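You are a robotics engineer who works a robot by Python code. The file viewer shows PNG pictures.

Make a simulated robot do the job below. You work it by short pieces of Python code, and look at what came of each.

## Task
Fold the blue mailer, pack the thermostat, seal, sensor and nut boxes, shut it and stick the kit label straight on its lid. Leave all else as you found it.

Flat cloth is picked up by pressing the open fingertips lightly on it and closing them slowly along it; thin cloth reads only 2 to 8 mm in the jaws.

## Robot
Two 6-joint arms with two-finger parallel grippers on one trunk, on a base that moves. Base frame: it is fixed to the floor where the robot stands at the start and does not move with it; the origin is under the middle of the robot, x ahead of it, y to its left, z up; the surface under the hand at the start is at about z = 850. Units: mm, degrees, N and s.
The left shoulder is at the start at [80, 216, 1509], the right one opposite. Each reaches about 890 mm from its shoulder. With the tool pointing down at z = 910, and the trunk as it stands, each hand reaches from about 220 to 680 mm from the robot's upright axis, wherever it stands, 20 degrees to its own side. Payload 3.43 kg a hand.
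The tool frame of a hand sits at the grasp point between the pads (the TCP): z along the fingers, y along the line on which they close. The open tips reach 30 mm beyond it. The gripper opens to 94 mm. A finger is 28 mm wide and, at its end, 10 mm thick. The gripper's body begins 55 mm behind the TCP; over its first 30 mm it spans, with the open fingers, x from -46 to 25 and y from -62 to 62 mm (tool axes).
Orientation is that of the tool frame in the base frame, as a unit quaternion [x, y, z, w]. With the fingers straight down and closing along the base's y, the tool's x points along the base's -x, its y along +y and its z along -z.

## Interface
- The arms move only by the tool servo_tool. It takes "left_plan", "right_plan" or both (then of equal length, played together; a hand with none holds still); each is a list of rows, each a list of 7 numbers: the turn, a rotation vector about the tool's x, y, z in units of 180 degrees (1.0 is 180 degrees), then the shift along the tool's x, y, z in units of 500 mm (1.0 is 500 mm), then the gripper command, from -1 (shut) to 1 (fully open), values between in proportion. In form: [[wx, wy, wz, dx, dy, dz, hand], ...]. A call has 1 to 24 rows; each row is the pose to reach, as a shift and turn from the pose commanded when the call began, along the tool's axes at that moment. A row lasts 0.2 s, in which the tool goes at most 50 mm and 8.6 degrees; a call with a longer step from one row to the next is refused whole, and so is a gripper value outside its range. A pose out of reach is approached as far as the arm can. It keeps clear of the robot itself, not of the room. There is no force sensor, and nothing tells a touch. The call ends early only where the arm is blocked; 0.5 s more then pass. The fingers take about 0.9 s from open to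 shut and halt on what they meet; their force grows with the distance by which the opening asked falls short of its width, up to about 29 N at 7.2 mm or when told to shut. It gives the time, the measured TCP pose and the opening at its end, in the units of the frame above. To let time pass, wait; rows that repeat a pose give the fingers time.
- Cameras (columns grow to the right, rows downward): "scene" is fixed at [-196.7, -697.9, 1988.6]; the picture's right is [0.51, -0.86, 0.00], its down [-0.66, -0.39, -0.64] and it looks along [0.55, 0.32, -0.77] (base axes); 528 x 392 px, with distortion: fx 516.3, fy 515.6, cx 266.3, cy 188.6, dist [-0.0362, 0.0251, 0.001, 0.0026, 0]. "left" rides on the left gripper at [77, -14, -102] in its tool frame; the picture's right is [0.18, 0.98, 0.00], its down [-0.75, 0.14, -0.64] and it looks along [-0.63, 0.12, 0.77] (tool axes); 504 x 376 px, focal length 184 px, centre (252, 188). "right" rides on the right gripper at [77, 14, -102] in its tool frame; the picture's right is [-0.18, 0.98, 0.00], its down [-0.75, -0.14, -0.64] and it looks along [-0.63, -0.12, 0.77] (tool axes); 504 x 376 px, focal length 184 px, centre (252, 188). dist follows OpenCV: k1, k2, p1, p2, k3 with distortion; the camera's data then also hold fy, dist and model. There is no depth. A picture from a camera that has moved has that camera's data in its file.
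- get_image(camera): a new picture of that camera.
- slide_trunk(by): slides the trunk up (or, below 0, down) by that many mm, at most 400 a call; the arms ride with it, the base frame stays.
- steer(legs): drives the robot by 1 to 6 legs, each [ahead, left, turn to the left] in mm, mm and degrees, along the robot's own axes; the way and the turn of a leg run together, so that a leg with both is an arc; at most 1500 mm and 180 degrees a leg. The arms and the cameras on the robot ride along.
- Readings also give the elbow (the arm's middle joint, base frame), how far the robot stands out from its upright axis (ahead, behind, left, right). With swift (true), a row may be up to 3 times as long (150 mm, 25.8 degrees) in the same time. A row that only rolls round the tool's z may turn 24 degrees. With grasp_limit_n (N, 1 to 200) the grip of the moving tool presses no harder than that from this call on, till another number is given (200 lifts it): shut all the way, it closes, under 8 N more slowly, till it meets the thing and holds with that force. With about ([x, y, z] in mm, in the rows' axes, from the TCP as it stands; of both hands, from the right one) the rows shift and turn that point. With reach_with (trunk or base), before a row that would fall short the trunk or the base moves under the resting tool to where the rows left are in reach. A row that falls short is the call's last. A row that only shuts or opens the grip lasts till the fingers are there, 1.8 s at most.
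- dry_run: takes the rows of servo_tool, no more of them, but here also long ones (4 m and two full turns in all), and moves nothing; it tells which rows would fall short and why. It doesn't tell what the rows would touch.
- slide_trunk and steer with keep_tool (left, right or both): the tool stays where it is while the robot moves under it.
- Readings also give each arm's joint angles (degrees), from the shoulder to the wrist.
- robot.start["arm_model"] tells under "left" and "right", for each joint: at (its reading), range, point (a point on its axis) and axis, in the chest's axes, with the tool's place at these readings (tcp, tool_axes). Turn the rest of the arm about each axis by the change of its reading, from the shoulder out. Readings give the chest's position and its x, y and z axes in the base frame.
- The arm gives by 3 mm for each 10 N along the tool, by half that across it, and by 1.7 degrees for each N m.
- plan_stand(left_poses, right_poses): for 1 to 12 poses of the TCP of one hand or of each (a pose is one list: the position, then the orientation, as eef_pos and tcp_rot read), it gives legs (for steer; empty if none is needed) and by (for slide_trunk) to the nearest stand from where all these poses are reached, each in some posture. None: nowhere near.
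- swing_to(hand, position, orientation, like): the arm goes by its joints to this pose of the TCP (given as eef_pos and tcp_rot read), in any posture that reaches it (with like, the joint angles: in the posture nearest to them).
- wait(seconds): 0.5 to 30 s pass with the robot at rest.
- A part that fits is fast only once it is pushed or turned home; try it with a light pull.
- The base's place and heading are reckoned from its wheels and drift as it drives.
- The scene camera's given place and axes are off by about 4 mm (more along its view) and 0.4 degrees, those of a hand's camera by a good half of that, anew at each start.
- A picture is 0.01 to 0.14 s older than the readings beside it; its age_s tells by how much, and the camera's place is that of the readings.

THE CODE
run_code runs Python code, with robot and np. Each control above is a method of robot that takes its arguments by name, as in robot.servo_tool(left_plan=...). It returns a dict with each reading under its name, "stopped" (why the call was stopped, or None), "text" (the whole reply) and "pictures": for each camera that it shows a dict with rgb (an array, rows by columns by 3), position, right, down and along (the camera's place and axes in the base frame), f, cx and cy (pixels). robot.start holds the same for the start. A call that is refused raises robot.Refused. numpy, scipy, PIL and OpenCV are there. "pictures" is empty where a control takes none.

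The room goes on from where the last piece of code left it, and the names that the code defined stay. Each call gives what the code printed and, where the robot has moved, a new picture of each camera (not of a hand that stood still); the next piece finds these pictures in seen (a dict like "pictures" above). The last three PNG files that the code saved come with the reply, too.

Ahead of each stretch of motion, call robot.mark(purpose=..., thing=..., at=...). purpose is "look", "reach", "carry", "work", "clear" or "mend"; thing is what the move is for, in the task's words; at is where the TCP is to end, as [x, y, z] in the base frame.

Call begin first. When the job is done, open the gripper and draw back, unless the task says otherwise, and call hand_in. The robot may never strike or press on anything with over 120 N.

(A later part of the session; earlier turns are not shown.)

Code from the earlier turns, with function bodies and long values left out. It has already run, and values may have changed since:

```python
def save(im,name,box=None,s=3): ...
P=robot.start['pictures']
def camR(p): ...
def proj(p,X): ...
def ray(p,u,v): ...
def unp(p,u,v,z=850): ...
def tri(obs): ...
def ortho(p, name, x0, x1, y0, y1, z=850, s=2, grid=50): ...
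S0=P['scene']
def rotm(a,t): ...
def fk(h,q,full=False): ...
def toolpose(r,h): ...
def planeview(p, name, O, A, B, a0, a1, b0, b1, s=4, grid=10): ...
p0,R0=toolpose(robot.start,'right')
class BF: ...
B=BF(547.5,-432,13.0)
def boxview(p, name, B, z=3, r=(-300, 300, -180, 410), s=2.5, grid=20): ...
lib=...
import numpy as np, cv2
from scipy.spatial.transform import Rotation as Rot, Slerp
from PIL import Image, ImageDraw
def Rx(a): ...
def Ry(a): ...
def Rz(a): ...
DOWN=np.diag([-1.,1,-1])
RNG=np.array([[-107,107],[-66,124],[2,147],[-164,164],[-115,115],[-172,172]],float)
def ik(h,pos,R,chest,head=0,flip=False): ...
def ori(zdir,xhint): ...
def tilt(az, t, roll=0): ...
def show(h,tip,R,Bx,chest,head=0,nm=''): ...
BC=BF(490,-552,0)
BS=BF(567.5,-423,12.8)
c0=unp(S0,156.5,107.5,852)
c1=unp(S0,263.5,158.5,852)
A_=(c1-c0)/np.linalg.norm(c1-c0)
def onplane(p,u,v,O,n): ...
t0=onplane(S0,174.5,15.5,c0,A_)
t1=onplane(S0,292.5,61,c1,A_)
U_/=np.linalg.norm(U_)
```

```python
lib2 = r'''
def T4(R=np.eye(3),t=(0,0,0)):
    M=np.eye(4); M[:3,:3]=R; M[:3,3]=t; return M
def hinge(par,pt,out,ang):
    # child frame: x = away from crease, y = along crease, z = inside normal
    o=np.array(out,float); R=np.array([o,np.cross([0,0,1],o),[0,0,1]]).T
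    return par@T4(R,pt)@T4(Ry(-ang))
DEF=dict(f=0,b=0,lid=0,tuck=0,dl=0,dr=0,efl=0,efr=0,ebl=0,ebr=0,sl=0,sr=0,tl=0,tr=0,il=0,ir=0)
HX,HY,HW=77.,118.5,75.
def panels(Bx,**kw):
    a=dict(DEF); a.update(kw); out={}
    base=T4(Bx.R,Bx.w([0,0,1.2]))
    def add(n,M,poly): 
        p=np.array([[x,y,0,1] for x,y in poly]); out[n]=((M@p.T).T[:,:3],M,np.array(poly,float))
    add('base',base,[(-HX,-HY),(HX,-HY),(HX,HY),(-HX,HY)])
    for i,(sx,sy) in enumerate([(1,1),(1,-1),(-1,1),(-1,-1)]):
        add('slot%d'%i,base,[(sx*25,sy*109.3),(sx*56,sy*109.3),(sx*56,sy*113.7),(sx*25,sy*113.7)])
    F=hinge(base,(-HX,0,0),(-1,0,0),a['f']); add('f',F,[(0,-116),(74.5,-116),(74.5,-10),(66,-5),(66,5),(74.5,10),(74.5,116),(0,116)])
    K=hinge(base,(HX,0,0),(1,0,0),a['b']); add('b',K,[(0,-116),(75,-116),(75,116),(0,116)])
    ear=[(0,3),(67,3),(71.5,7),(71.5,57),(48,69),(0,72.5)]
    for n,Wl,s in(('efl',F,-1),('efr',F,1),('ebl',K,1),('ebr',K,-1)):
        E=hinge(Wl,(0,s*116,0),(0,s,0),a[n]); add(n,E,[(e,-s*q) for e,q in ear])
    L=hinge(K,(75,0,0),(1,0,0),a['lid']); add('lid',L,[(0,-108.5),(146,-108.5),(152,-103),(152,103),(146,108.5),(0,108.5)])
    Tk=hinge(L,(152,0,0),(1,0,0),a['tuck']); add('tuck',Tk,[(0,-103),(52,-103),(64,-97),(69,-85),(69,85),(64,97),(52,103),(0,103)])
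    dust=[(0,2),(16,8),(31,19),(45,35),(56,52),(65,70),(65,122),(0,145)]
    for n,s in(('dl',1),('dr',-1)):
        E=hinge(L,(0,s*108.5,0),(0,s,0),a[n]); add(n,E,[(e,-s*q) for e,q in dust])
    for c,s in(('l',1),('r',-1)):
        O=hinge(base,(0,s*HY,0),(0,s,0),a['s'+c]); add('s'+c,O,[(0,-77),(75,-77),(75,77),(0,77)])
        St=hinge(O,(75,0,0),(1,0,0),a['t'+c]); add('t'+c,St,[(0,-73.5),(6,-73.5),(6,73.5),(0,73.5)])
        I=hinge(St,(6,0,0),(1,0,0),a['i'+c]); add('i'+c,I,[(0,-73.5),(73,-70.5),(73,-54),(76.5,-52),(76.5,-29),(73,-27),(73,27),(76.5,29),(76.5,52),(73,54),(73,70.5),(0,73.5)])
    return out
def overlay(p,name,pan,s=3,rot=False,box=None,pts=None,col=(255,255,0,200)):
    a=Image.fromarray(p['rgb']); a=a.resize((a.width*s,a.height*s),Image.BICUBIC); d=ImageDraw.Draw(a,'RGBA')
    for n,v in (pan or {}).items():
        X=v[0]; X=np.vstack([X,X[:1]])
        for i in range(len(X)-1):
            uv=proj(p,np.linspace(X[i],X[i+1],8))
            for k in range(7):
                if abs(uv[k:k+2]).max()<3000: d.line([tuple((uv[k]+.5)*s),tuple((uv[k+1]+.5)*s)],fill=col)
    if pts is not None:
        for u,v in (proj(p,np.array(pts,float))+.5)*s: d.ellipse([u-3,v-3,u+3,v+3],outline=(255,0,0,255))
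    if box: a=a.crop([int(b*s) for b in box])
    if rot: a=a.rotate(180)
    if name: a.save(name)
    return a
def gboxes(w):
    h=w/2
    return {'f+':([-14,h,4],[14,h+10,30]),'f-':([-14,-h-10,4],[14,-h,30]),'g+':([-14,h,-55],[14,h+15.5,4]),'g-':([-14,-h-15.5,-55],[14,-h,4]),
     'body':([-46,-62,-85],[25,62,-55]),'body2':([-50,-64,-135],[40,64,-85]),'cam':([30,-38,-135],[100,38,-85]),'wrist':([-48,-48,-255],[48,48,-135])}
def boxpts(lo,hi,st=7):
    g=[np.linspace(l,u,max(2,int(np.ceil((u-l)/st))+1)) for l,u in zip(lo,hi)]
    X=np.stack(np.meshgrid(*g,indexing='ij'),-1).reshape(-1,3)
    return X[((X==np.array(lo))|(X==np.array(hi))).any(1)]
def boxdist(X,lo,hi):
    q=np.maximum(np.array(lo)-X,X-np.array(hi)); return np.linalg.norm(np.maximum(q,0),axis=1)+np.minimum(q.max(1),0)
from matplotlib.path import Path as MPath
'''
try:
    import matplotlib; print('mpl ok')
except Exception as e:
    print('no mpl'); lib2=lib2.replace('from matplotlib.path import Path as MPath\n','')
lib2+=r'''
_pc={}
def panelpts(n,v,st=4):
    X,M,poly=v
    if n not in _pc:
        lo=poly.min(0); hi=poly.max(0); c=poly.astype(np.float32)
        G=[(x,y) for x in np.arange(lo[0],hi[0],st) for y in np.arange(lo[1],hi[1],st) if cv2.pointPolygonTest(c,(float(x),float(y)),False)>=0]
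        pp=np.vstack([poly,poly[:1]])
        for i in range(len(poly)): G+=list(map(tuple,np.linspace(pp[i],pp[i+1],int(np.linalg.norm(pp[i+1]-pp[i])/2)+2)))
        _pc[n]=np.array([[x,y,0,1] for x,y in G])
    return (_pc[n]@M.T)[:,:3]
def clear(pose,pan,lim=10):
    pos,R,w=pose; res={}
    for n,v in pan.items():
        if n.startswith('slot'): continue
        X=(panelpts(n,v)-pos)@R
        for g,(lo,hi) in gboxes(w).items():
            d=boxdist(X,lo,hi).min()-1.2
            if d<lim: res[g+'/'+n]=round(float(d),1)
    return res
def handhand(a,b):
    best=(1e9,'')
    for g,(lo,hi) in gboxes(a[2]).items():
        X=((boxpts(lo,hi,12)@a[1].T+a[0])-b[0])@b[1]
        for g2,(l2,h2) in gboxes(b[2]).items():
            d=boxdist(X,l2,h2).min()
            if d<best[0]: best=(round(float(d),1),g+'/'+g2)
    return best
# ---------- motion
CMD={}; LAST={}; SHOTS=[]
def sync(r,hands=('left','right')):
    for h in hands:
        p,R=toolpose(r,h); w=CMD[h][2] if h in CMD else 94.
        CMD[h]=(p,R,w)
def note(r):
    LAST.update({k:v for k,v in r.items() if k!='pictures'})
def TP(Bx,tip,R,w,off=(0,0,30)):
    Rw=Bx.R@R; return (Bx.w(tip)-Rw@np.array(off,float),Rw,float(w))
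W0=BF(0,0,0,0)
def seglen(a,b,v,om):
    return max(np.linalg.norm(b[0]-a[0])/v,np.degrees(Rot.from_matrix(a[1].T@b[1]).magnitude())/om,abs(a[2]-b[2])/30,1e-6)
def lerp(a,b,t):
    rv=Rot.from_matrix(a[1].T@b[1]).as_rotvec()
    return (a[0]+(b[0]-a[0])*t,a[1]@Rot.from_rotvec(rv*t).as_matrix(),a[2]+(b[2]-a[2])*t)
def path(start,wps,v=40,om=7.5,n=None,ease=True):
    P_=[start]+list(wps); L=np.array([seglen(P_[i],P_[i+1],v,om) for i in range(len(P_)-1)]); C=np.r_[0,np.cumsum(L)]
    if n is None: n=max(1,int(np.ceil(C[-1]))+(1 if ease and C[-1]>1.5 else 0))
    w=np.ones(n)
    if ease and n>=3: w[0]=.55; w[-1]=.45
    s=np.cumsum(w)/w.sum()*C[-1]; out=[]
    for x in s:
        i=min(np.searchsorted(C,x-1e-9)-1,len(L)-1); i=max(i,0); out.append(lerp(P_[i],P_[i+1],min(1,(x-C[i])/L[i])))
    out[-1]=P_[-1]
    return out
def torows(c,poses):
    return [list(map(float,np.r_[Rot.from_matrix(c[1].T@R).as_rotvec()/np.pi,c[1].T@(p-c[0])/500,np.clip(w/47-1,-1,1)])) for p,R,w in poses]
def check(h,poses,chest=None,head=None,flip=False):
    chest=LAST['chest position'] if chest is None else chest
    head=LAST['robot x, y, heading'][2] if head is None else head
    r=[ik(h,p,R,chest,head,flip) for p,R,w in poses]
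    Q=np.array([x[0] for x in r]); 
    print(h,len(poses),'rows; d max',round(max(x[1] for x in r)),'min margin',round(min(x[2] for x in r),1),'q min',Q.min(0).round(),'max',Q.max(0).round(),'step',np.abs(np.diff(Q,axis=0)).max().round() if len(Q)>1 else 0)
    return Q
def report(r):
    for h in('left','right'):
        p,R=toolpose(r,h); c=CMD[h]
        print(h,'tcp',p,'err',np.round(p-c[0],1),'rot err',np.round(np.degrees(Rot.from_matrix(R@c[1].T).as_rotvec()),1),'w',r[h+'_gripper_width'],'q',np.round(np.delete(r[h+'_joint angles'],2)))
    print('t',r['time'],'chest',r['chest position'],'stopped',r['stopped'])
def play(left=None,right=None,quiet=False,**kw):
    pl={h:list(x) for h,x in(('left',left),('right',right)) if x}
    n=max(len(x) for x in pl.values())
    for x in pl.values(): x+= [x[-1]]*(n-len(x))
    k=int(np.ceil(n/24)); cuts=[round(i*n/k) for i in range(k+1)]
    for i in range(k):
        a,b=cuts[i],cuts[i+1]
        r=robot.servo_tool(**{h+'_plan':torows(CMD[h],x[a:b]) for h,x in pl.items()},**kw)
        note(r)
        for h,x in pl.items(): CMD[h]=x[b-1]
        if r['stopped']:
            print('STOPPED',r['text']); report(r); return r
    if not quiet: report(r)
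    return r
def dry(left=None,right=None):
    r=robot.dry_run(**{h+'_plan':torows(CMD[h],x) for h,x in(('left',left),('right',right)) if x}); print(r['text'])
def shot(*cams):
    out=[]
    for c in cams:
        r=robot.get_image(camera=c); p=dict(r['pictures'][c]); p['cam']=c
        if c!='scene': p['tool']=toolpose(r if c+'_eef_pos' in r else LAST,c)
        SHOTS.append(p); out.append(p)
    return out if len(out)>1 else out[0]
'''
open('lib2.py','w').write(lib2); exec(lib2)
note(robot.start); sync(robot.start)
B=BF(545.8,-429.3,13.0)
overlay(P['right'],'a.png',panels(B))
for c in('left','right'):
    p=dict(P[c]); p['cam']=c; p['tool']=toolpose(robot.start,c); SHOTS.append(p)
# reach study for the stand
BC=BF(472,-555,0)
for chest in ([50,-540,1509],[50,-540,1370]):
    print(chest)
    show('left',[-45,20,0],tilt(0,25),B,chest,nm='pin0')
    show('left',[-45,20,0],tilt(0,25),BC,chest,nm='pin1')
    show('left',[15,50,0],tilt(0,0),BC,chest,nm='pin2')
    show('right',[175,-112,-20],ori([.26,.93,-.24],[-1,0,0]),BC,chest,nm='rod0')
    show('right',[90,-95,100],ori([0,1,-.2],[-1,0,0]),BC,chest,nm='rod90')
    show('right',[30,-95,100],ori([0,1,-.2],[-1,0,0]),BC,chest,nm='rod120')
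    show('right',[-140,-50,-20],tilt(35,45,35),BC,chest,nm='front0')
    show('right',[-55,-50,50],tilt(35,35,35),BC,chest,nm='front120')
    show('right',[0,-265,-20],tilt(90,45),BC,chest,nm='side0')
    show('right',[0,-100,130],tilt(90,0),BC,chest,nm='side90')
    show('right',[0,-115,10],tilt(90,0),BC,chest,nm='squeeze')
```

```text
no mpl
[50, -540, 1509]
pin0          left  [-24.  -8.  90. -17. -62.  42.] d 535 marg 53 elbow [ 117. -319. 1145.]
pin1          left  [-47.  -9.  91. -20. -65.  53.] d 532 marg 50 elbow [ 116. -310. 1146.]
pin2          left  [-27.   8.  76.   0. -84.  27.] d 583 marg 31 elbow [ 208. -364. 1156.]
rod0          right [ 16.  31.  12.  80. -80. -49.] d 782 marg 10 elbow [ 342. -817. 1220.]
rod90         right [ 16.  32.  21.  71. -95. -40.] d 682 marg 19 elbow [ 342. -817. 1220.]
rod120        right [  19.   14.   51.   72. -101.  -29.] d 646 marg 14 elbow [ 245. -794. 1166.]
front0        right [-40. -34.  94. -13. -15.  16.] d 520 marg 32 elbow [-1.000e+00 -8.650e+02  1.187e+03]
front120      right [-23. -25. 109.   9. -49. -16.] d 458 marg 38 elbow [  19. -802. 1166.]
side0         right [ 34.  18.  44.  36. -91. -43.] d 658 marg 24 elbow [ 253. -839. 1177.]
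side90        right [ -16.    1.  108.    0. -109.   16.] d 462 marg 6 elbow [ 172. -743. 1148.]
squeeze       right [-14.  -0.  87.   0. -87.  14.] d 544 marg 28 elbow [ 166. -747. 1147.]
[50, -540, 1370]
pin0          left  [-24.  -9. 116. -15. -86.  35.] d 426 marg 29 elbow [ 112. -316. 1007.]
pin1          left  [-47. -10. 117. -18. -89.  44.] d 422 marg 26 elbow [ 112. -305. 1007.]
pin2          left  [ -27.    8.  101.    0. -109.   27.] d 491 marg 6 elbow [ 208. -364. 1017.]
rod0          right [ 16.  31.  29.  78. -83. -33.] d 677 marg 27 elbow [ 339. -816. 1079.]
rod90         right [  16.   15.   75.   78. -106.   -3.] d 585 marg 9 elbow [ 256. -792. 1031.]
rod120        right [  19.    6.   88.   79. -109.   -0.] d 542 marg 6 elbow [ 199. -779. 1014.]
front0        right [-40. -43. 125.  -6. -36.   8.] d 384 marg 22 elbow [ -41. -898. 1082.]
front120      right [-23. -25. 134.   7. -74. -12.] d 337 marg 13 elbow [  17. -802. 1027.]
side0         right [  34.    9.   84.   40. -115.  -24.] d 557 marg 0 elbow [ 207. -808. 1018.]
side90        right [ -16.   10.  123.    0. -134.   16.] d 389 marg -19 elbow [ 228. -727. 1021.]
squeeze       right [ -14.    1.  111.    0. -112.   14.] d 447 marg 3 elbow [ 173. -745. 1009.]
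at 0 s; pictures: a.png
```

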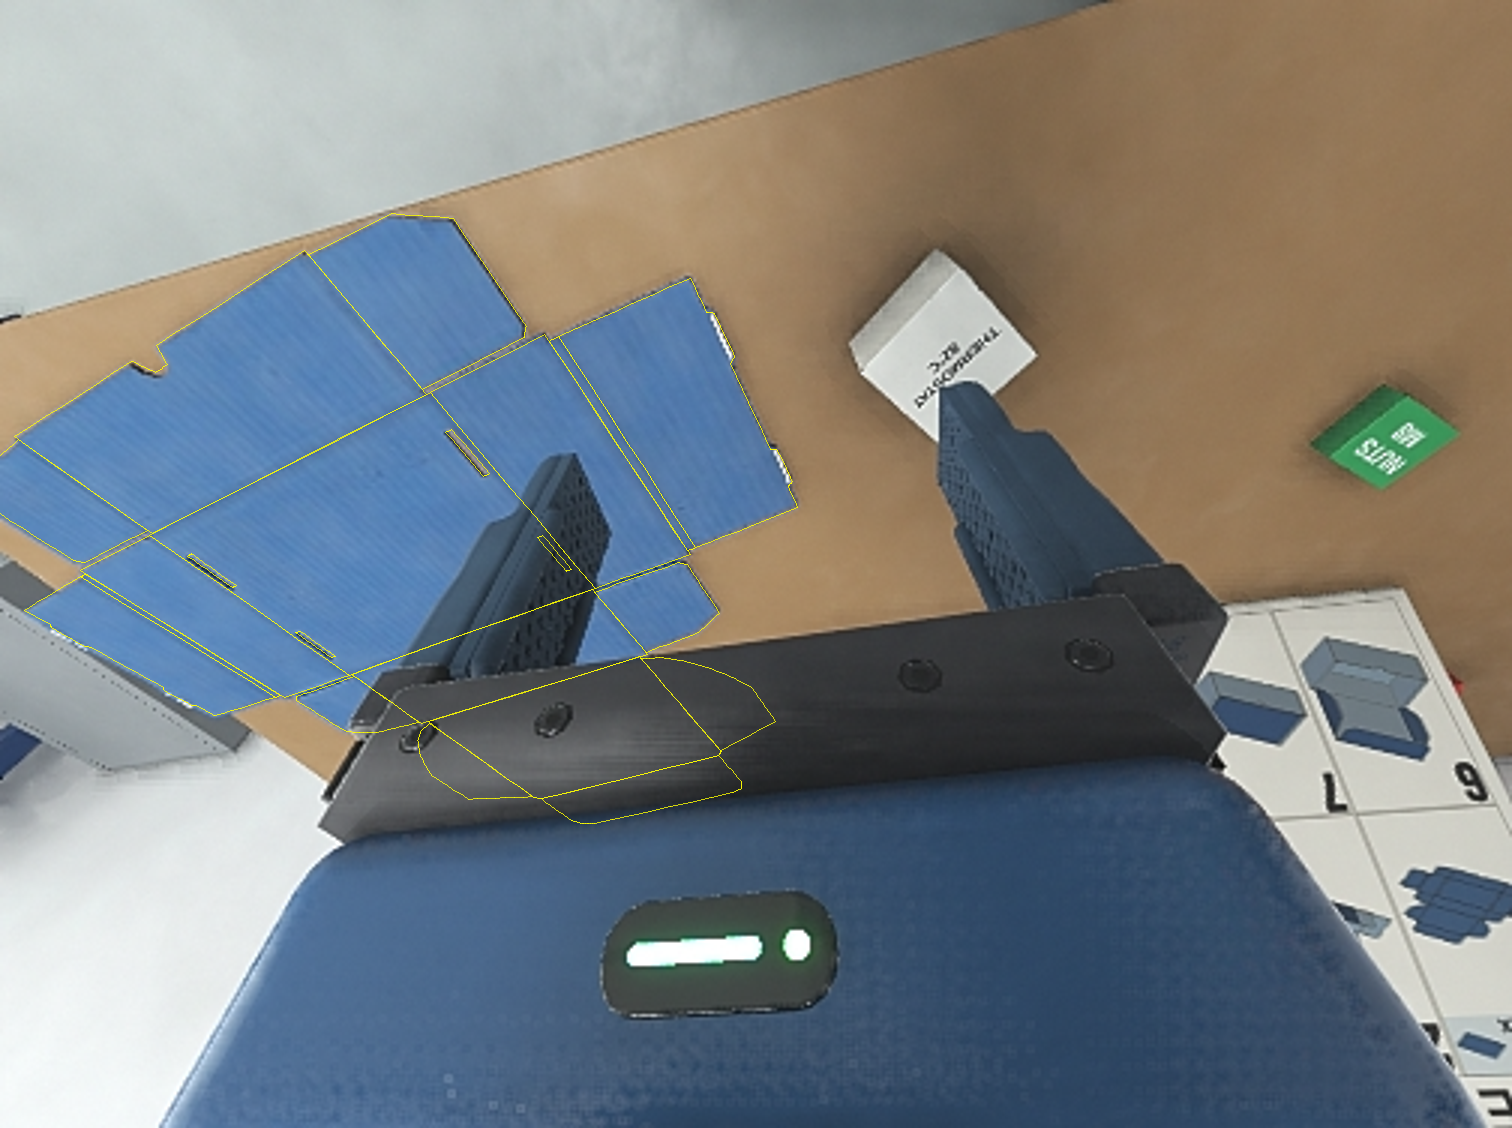

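```python
ortho(P['right'],'a.png',-400,1200,-1800,400,z=0,s=.6,grid=100)
```

```text
at 0 s; pictures: a.png
```

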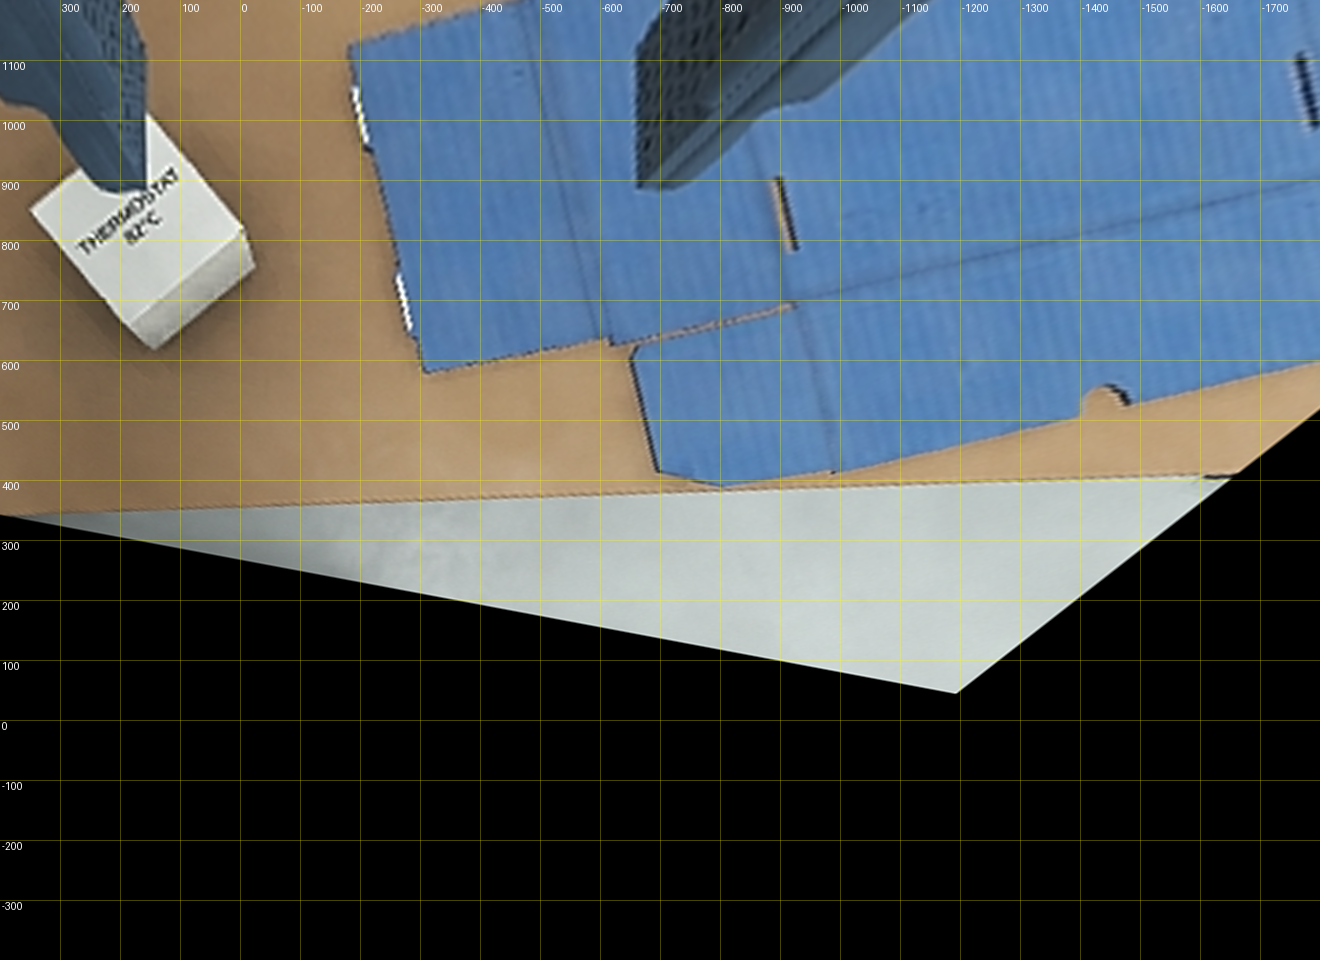

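```python
robot.mark(purpose='reach',thing='blue mailer',at=[499,-420,880])
r=robot.steer(legs=[[48,-540,0]]); print(r['text']); note(r); sync(r)
pl,pr=shot('left','right')
overlay(pr,'a.png',panels(B)); overlay(pl,'b.png',panels(B),rot=True)
```

```text
time: 3.4
left_eef_pos: [512.3, 18.7, 1101.0]
left_tcp_rot: [-0.002, 1.0, -0.001, 0.0]
left_gripper_width: 94.0
left_joint angles: [41.5, 29.3, 0.0, 85.1, 0.0, -114.4, -41.5]
left_elbow: [285.7, -184.2, 1211.4]
right_eef_pos: [487.1, -691.1, 1034.8]
right_tcp_rot: [-0.002, 1.0, -0.001, 0.0]
right_gripper_width: 93.8
right_joint angles: [-10.1, 2.8, 0.0, 110.6, 0.0, -113.3, 10.1]
right_elbow: [183.4, -746.3, 1148.8]
trunk travel left (down, up): [-840.0, 0.0]
robot x, y, heading: [53.4, -544.0, 0.2]
stands out: [519.0, 349.0, 620.0, 329.0]
chest position: [48.7, -538.8, 1508.1]
chest axes: [[1.0, 0.0036, -0.0002], [-0.0036, 1.0, -0.0018], [0.0001, 0.0018, 1.0]]
at 3 s; pictures: scene, right, left, a.png, b.png
```

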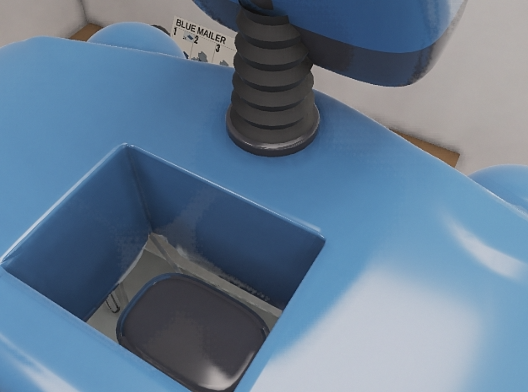

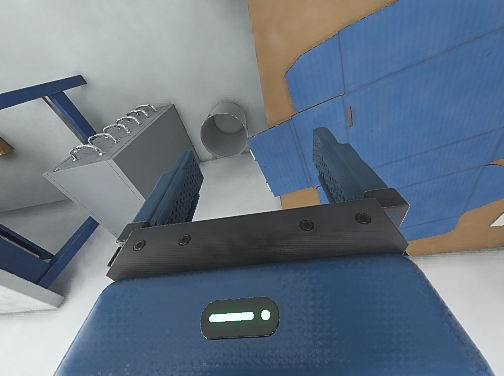

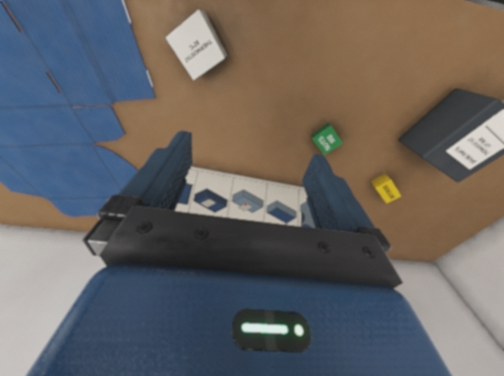

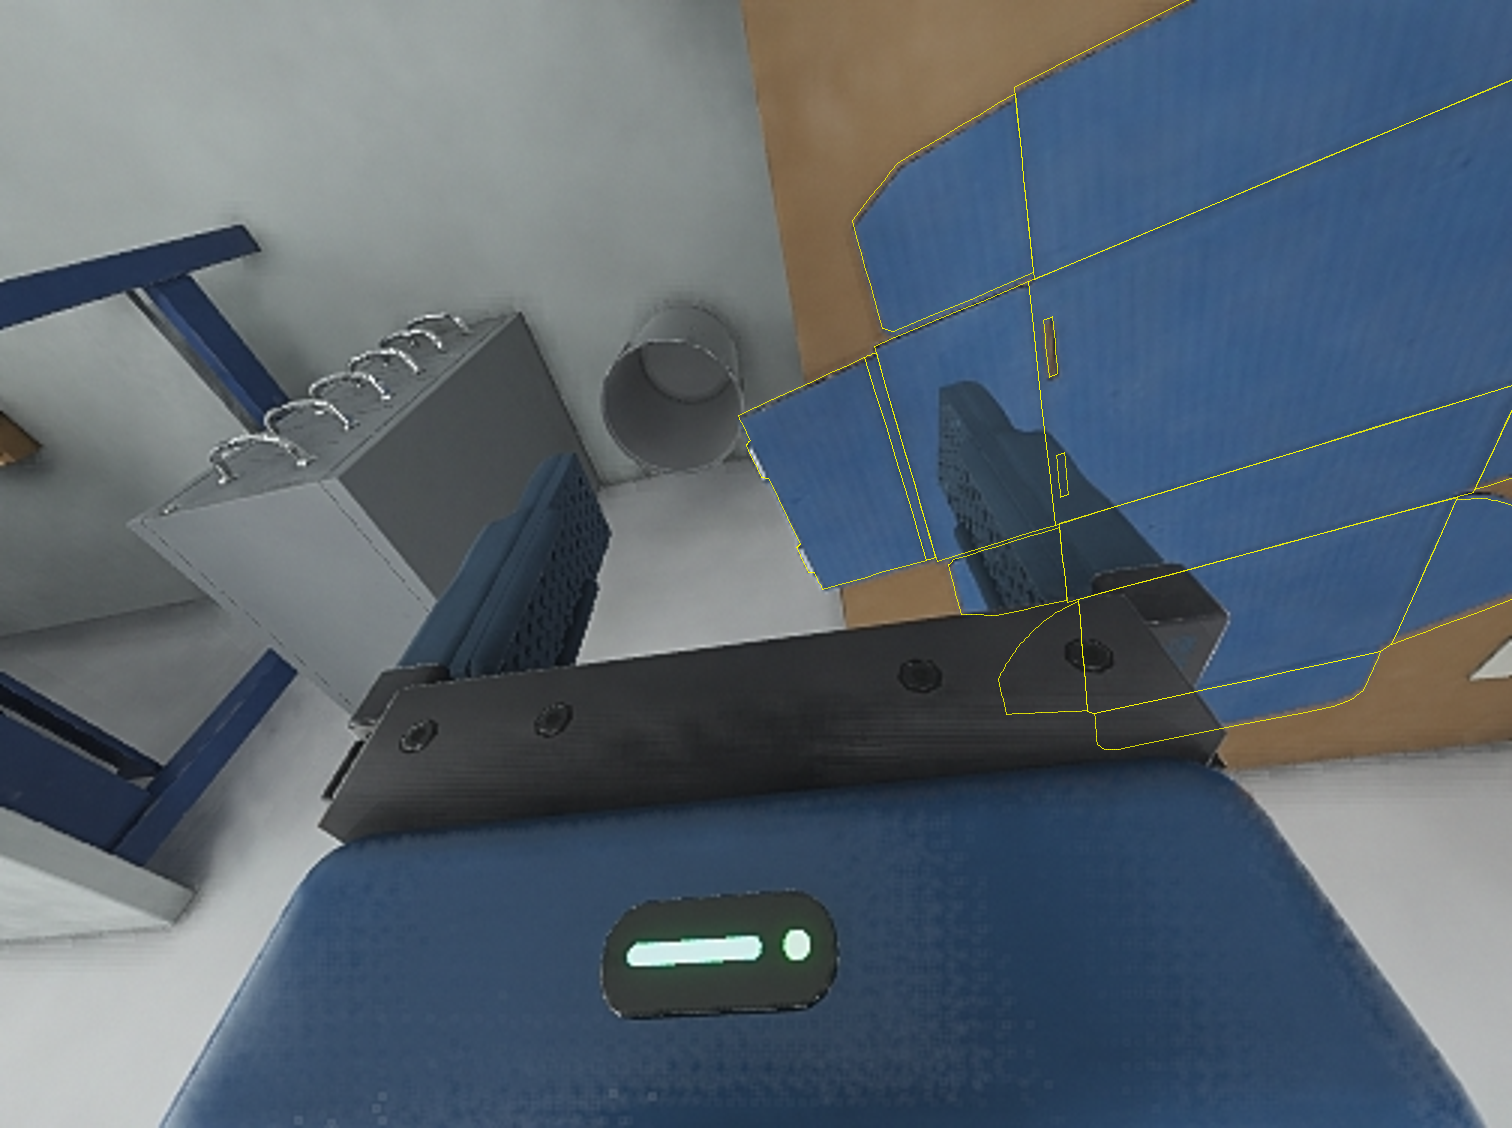

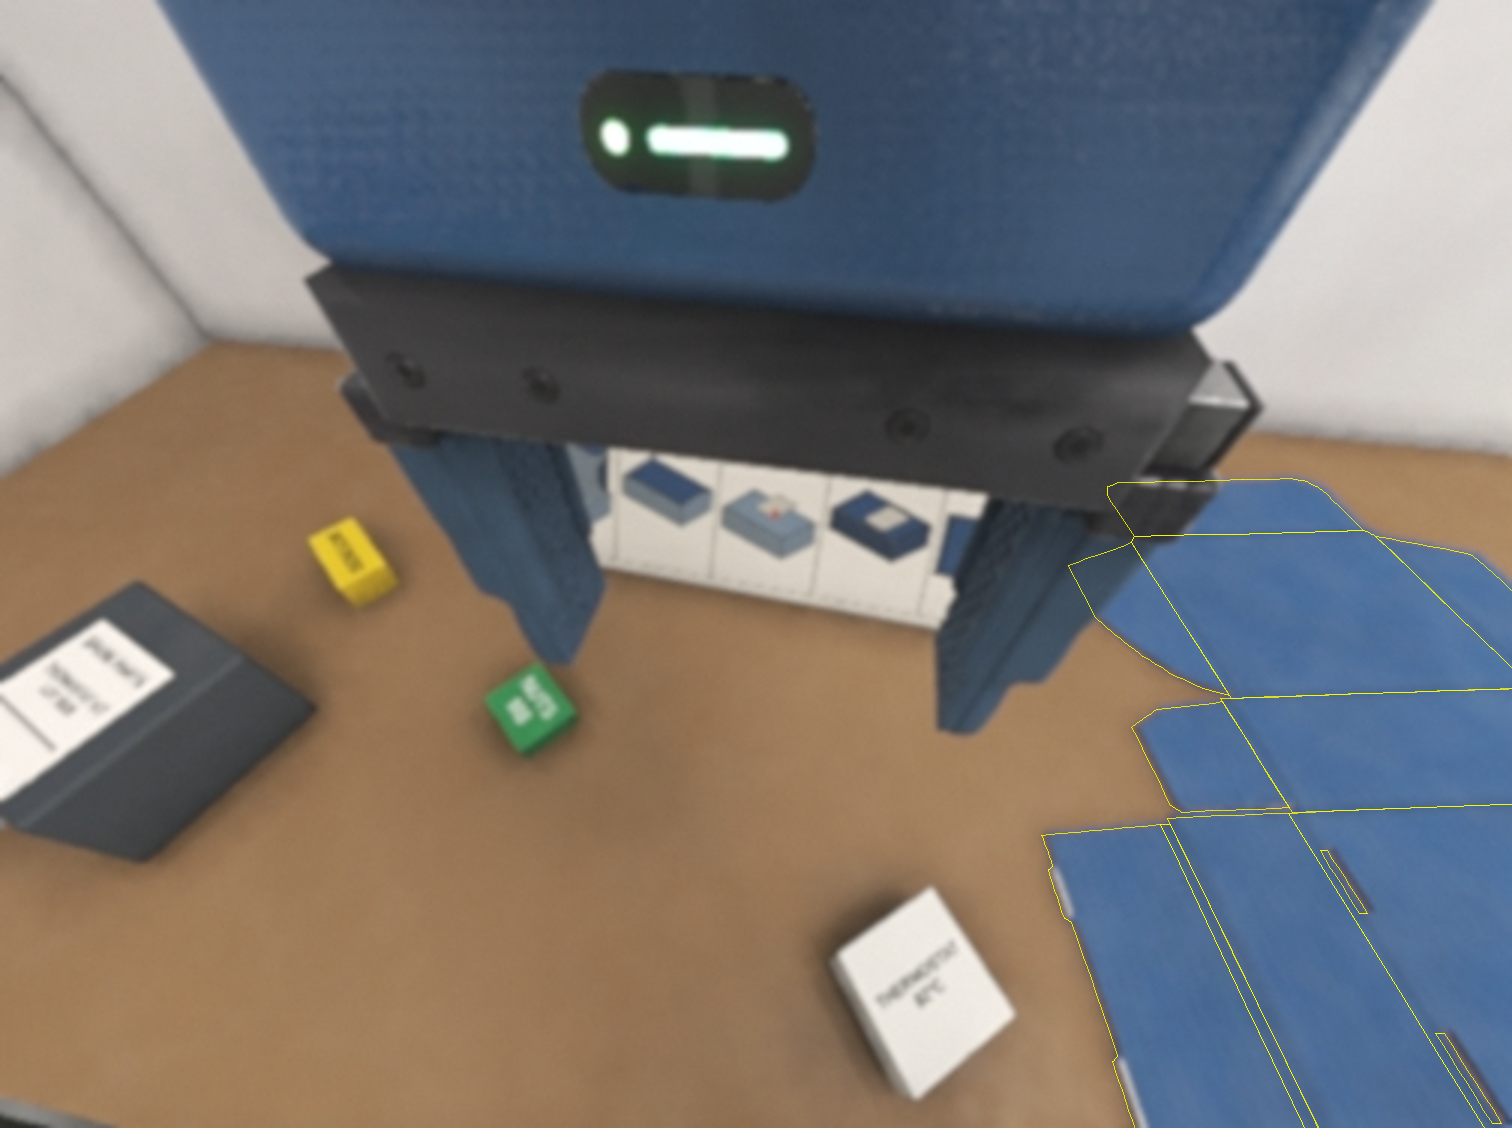

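```python
# table edges from right camera
for u,v in [(247.5,2),(258,66),(267.5,124),(281,205)]: print('right edge',unp(pr,u,v,850).round(1))
for u,v in [(5,106),(100,81.5),(200,51),(300,21)]: print('front edge',unp(P['right'],u,v,850).round(1))
BC=BF(470,-556,0)
def rodR(yaw,pitch): return ori([np.sin(np.radians(yaw))*np.cos(np.radians(pitch)),np.cos(np.radians(yaw))*np.cos(np.radians(pitch)),-np.sin(np.radians(pitch))],[0,0,1])
ch=[49,-539,1330]
for X,yaw,pit,Y in[(190,10,12,-120),(200,15,12,-120),(200,20,12,-120),(185,12,15,-122)]:
    po=TP(BC,[X,Y,-32],rodR(yaw,pit),0); print(X,yaw,pit,clear(po,panels(BC),15)); show('right',[X,Y,-32],rodR(yaw,pit),BC,ch)
pin=TP(BC,[-45,20,8],tilt(0,25),94)
for th in(100,110,120,130): print(th,clear(pin,panels(BC,b=th),25))
```

```text
right edge [ 383.3 -676.2  850. ]
right edge [ 443.8 -674.3  850. ]
right edge [ 522.3 -671.9  850. ]
right edge [ 707.2 -665.8  850. ]
front edge [ 372.6 -512.1  850. ]
front edge [ 370.3 -351.2  850. ]
front edge [ 363.7 -204.3  850. ]
front edge [358.5 -80.4 850. ]
190 10 12 {'body/ebr': -0.7, 'f+/dr': 12.9, 'f-/dr': 12.9, 'g+/dr': 9.2, 'g-/dr': 10.6}
              right [ 17.  42.  12.  76. -88.  54.] d 691 marg 10 elbow [ 387. -832. 1086.]
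200 15 12 {'body/ebr': -6.0, 'f+/dr': 12.9, 'f-/dr': 12.9, 'g+/dr': 8.6, 'g-/dr': 9.6}
              right [ 17.  39.  17.  79. -85.  57.] d 684 marg 15 elbow [ 376. -828. 1074.]
200 20 12 {'body/ebr': -11.6, 'body2/ebr': 13.0, 'f+/dr': 12.9, 'f-/dr': 12.9, 'g+/dr': 9.0, 'g-/dr': 9.8, 'body2/ir': 11.9}
              right [ 17.  29.  37.  80. -82.  67.] d 669 marg 33 elbow [ 328. -814. 1031.]
185 12 15 {'g-/ebr': 13.7, 'body/ebr': -1.9, 'f+/dr': 11.8, 'f-/dr': 11.8, 'g+/dr': 8.3, 'g-/dr': 10.1}
              right [ 17.  33.  32.  74. -88.  65.] d 674 marg 27 elbow [ 347. -821. 1046.]
100 {'f+/base': -0.1, 'f-/base': -0.1, 'g+/base': 23.2, 'g-/base': 23.2, 'f+/f': 16.7, 'f-/f': 16.7, 'g+/f': 24.6, 'g-/f': 24.6}
110 {'f+/base': -0.1, 'f-/base': -0.1, 'g+/base': 23.2, 'g-/base': 23.2, 'f+/f': 16.7, 'f-/f': 16.7, 'g+/f': 24.6, 'g-/f': 24.6}
120 {'f+/base': -0.1, 'f-/base': -0.1, 'g+/base': 23.2, 'g-/base': 23.2, 'f+/f': 16.7, 'f-/f': 16.7, 'g+/f': 24.6, 'g-/f': 24.6}
130 {'f+/base': -0.1, 'f-/base': -0.1, 'g+/base': 23.2, 'g-/base': 23.2, 'f+/f': 16.7, 'f-/f': 16.7, 'g+/f': 24.6, 'g-/f': 24.6, 'body/lid': 13.7, 'body2/lid': -2.3, 'wrist/lid': 2.4, 'body2/tuck': -2.3, 'wrist/tuck': -18.1, 'body2/dl': 23.3}
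at 3 s; pictures: none, as the robot has not moved
```

```python
BC=BF(462,-556,-2)
DZ=200
def up(po,dz): return (po[0]+[0,0,dz],po[1],po[2])
Lr=TP(B,[-45,15,45],tilt(0,25),94)
Rr=TP(BC,[200,-215,-30],rodR(8,15),0)
for t in np.linspace(0,1,6):
    Bi=BF(B.x+(BC.x-B.x)*t,B.y+(BC.y-B.y)*t,B.a+(BC.a-B.a)*t); print(clear(Rr,panels(Bi),25))
lp=path(CMD['left'],[up(Lr,DZ)]); rp=path(CMD['right'],[up(Rr,DZ)],n=None)
n=max(len(lp),len(rp)); lp=path(CMD['left'],[up(Lr,DZ)],n=n); rp=path(CMD['right'],[up(Rr,DZ)],n=n)
check('left',lp); check('right',rp); dry(lp,rp)
```

```text
{}
{}
{}
{}
{}
{}
left 17 rows; d max 540 min margin -1.9 q min [ -25.   -3.   88.  -16. -117.  -40.] max [  40.   27.  130.    3. -106.   30.] step 6.0
right 17 rows; d max 693 min margin -2.9 q min [  -8.    5.   12.    3. -118.   12.] max [ 27.  46. 108.  68. -96.  55.] step 11.0
left hand would fall short: row 2, 3, 4, 5, 6, 7 (row 2: joint 5 at its end (1 is at the shoulder); short by 19.0 mm and 1.0 degrees; another posture of the arm reaches the last pose; with reach_with the robot looks for a place from which the rows are in reach)
right hand would fall short: row 2, 3, 4, 5, 6, 7, 8, 9, 10, 16, 17 (row 2: joint 5 at its end (1 is at the shoulder); short by 4.0 mm and 2.0 degrees; the last pose is in reach with the trunk moved by -100.0 mm; with reach_with the robot looks for a place from which the rows are in reach)
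at 3 s; pictures: scene
```

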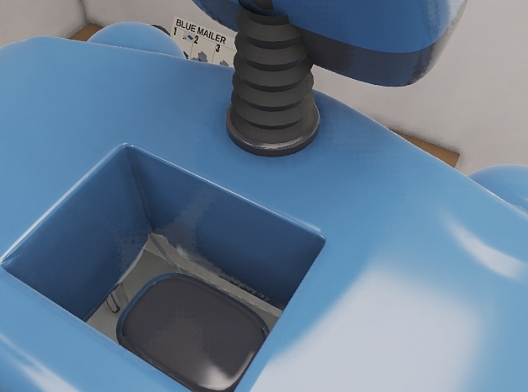

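```python
def lead(a,b,fp,fr,dz=0):
    x=lerp(a,b,fp); y=lerp(a,b,fr); return (x[0]+[0,0,dz],y[1],x[2])
DZ=210
Rr=TP(BC,[185,-200,-28],rodR(12,17),0)
print([clear(Rr,panels(BF(B.x+(BC.x-B.x)*t,B.y+(BC.y-B.y)*t,B.a+(BC.a-B.a)*t)),25) for t in np.linspace(0,1,6)])
Lr=TP(B,[-45,15,40],tilt(0,25),94)
La,Ra=up(Lr,DZ),up(Rr,DZ)
mid=lead(CMD['right'],Ra,.5,.45,-25); mid=(mid[0],Ry(-12)@mid[1],mid[2])
n=18
lp=path(CMD['left'],[lead(CMD['left'],La,.3,.6,-10),La],n=n); rp=path(CMD['right'],[mid,Ra],n=n)
check('left',lp); check('right',rp); dry(lp,rp)
```

```text
[{}, {}, {}, {}, {'body/ir': 21.9}, {}]
left 18 rows; d max 539 min margin 0.8 q min [ -25.   -3.   89.  -16. -114.  -39.] max [  41.   27.  131.    6. -106.   30.] step 6.0
right 18 rows; d max 652 min margin 1.9 q min [  -8.    4.   48.    3. -113.   12.] max [ 27.  29. 109.  70. -98.  74.] step 5.0
every row is in reach
at 3 s; pictures: scene
```

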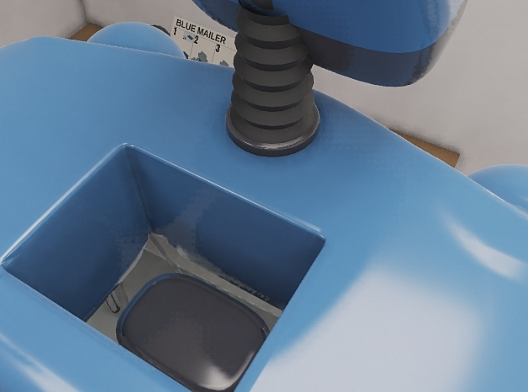

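```python
robot.mark(purpose='reach',thing='blue mailer',at=[float(x) for x in Lr[0]])
r=play(lp,rp)
pl1,pr1=shot('left','right')
if not r['stopped']:
    r=robot.slide_trunk(by=-DZ); note(r); sync(r); report(r)
    pl2,pr2=shot('left','right')
    overlay(pl1,'a.png',panels(B),rot=True); overlay(pl2,'b.png',panels(B),rot=True); overlay(pr1,'c.png',panels(B))
```

```text
left tcp [ 486.3 -430.3 1127.4] err [ 0.1 -2.6  0.2] rot err [ 0.   0.2 -0. ] w 94.0 q [ -25.   -1.  130.  -16. -108.   30.]
right tcp [ 631.2 -791.9 1042.1] err [-1.8 -1.7  1.3] rot err [ 0.   0.2 -0. ] w 0.1 q [ 27.  28.  49.  71. -98.  74.]
t 7.5 chest [50.7, -541.2, 1508.1] stopped None
left tcp [ 485.8 -431.8  917. ] err [0. 0. 0.] rot err [0. 0. 0.] w 94.0 q [ -25.   -1.  130.  -16. -108.   30.]
right tcp [ 632.1 -791.6  830.7] err [0. 0. 0.] rot err [0. 0. 0.] w 0.1 q [ 27.  28.  49.  71. -98.  74.]
t 10.7 chest [50.6, -542.1, 1298.5] stopped None
at 11 s; pictures: scene, right, left, a.png, b.png, c.png
```

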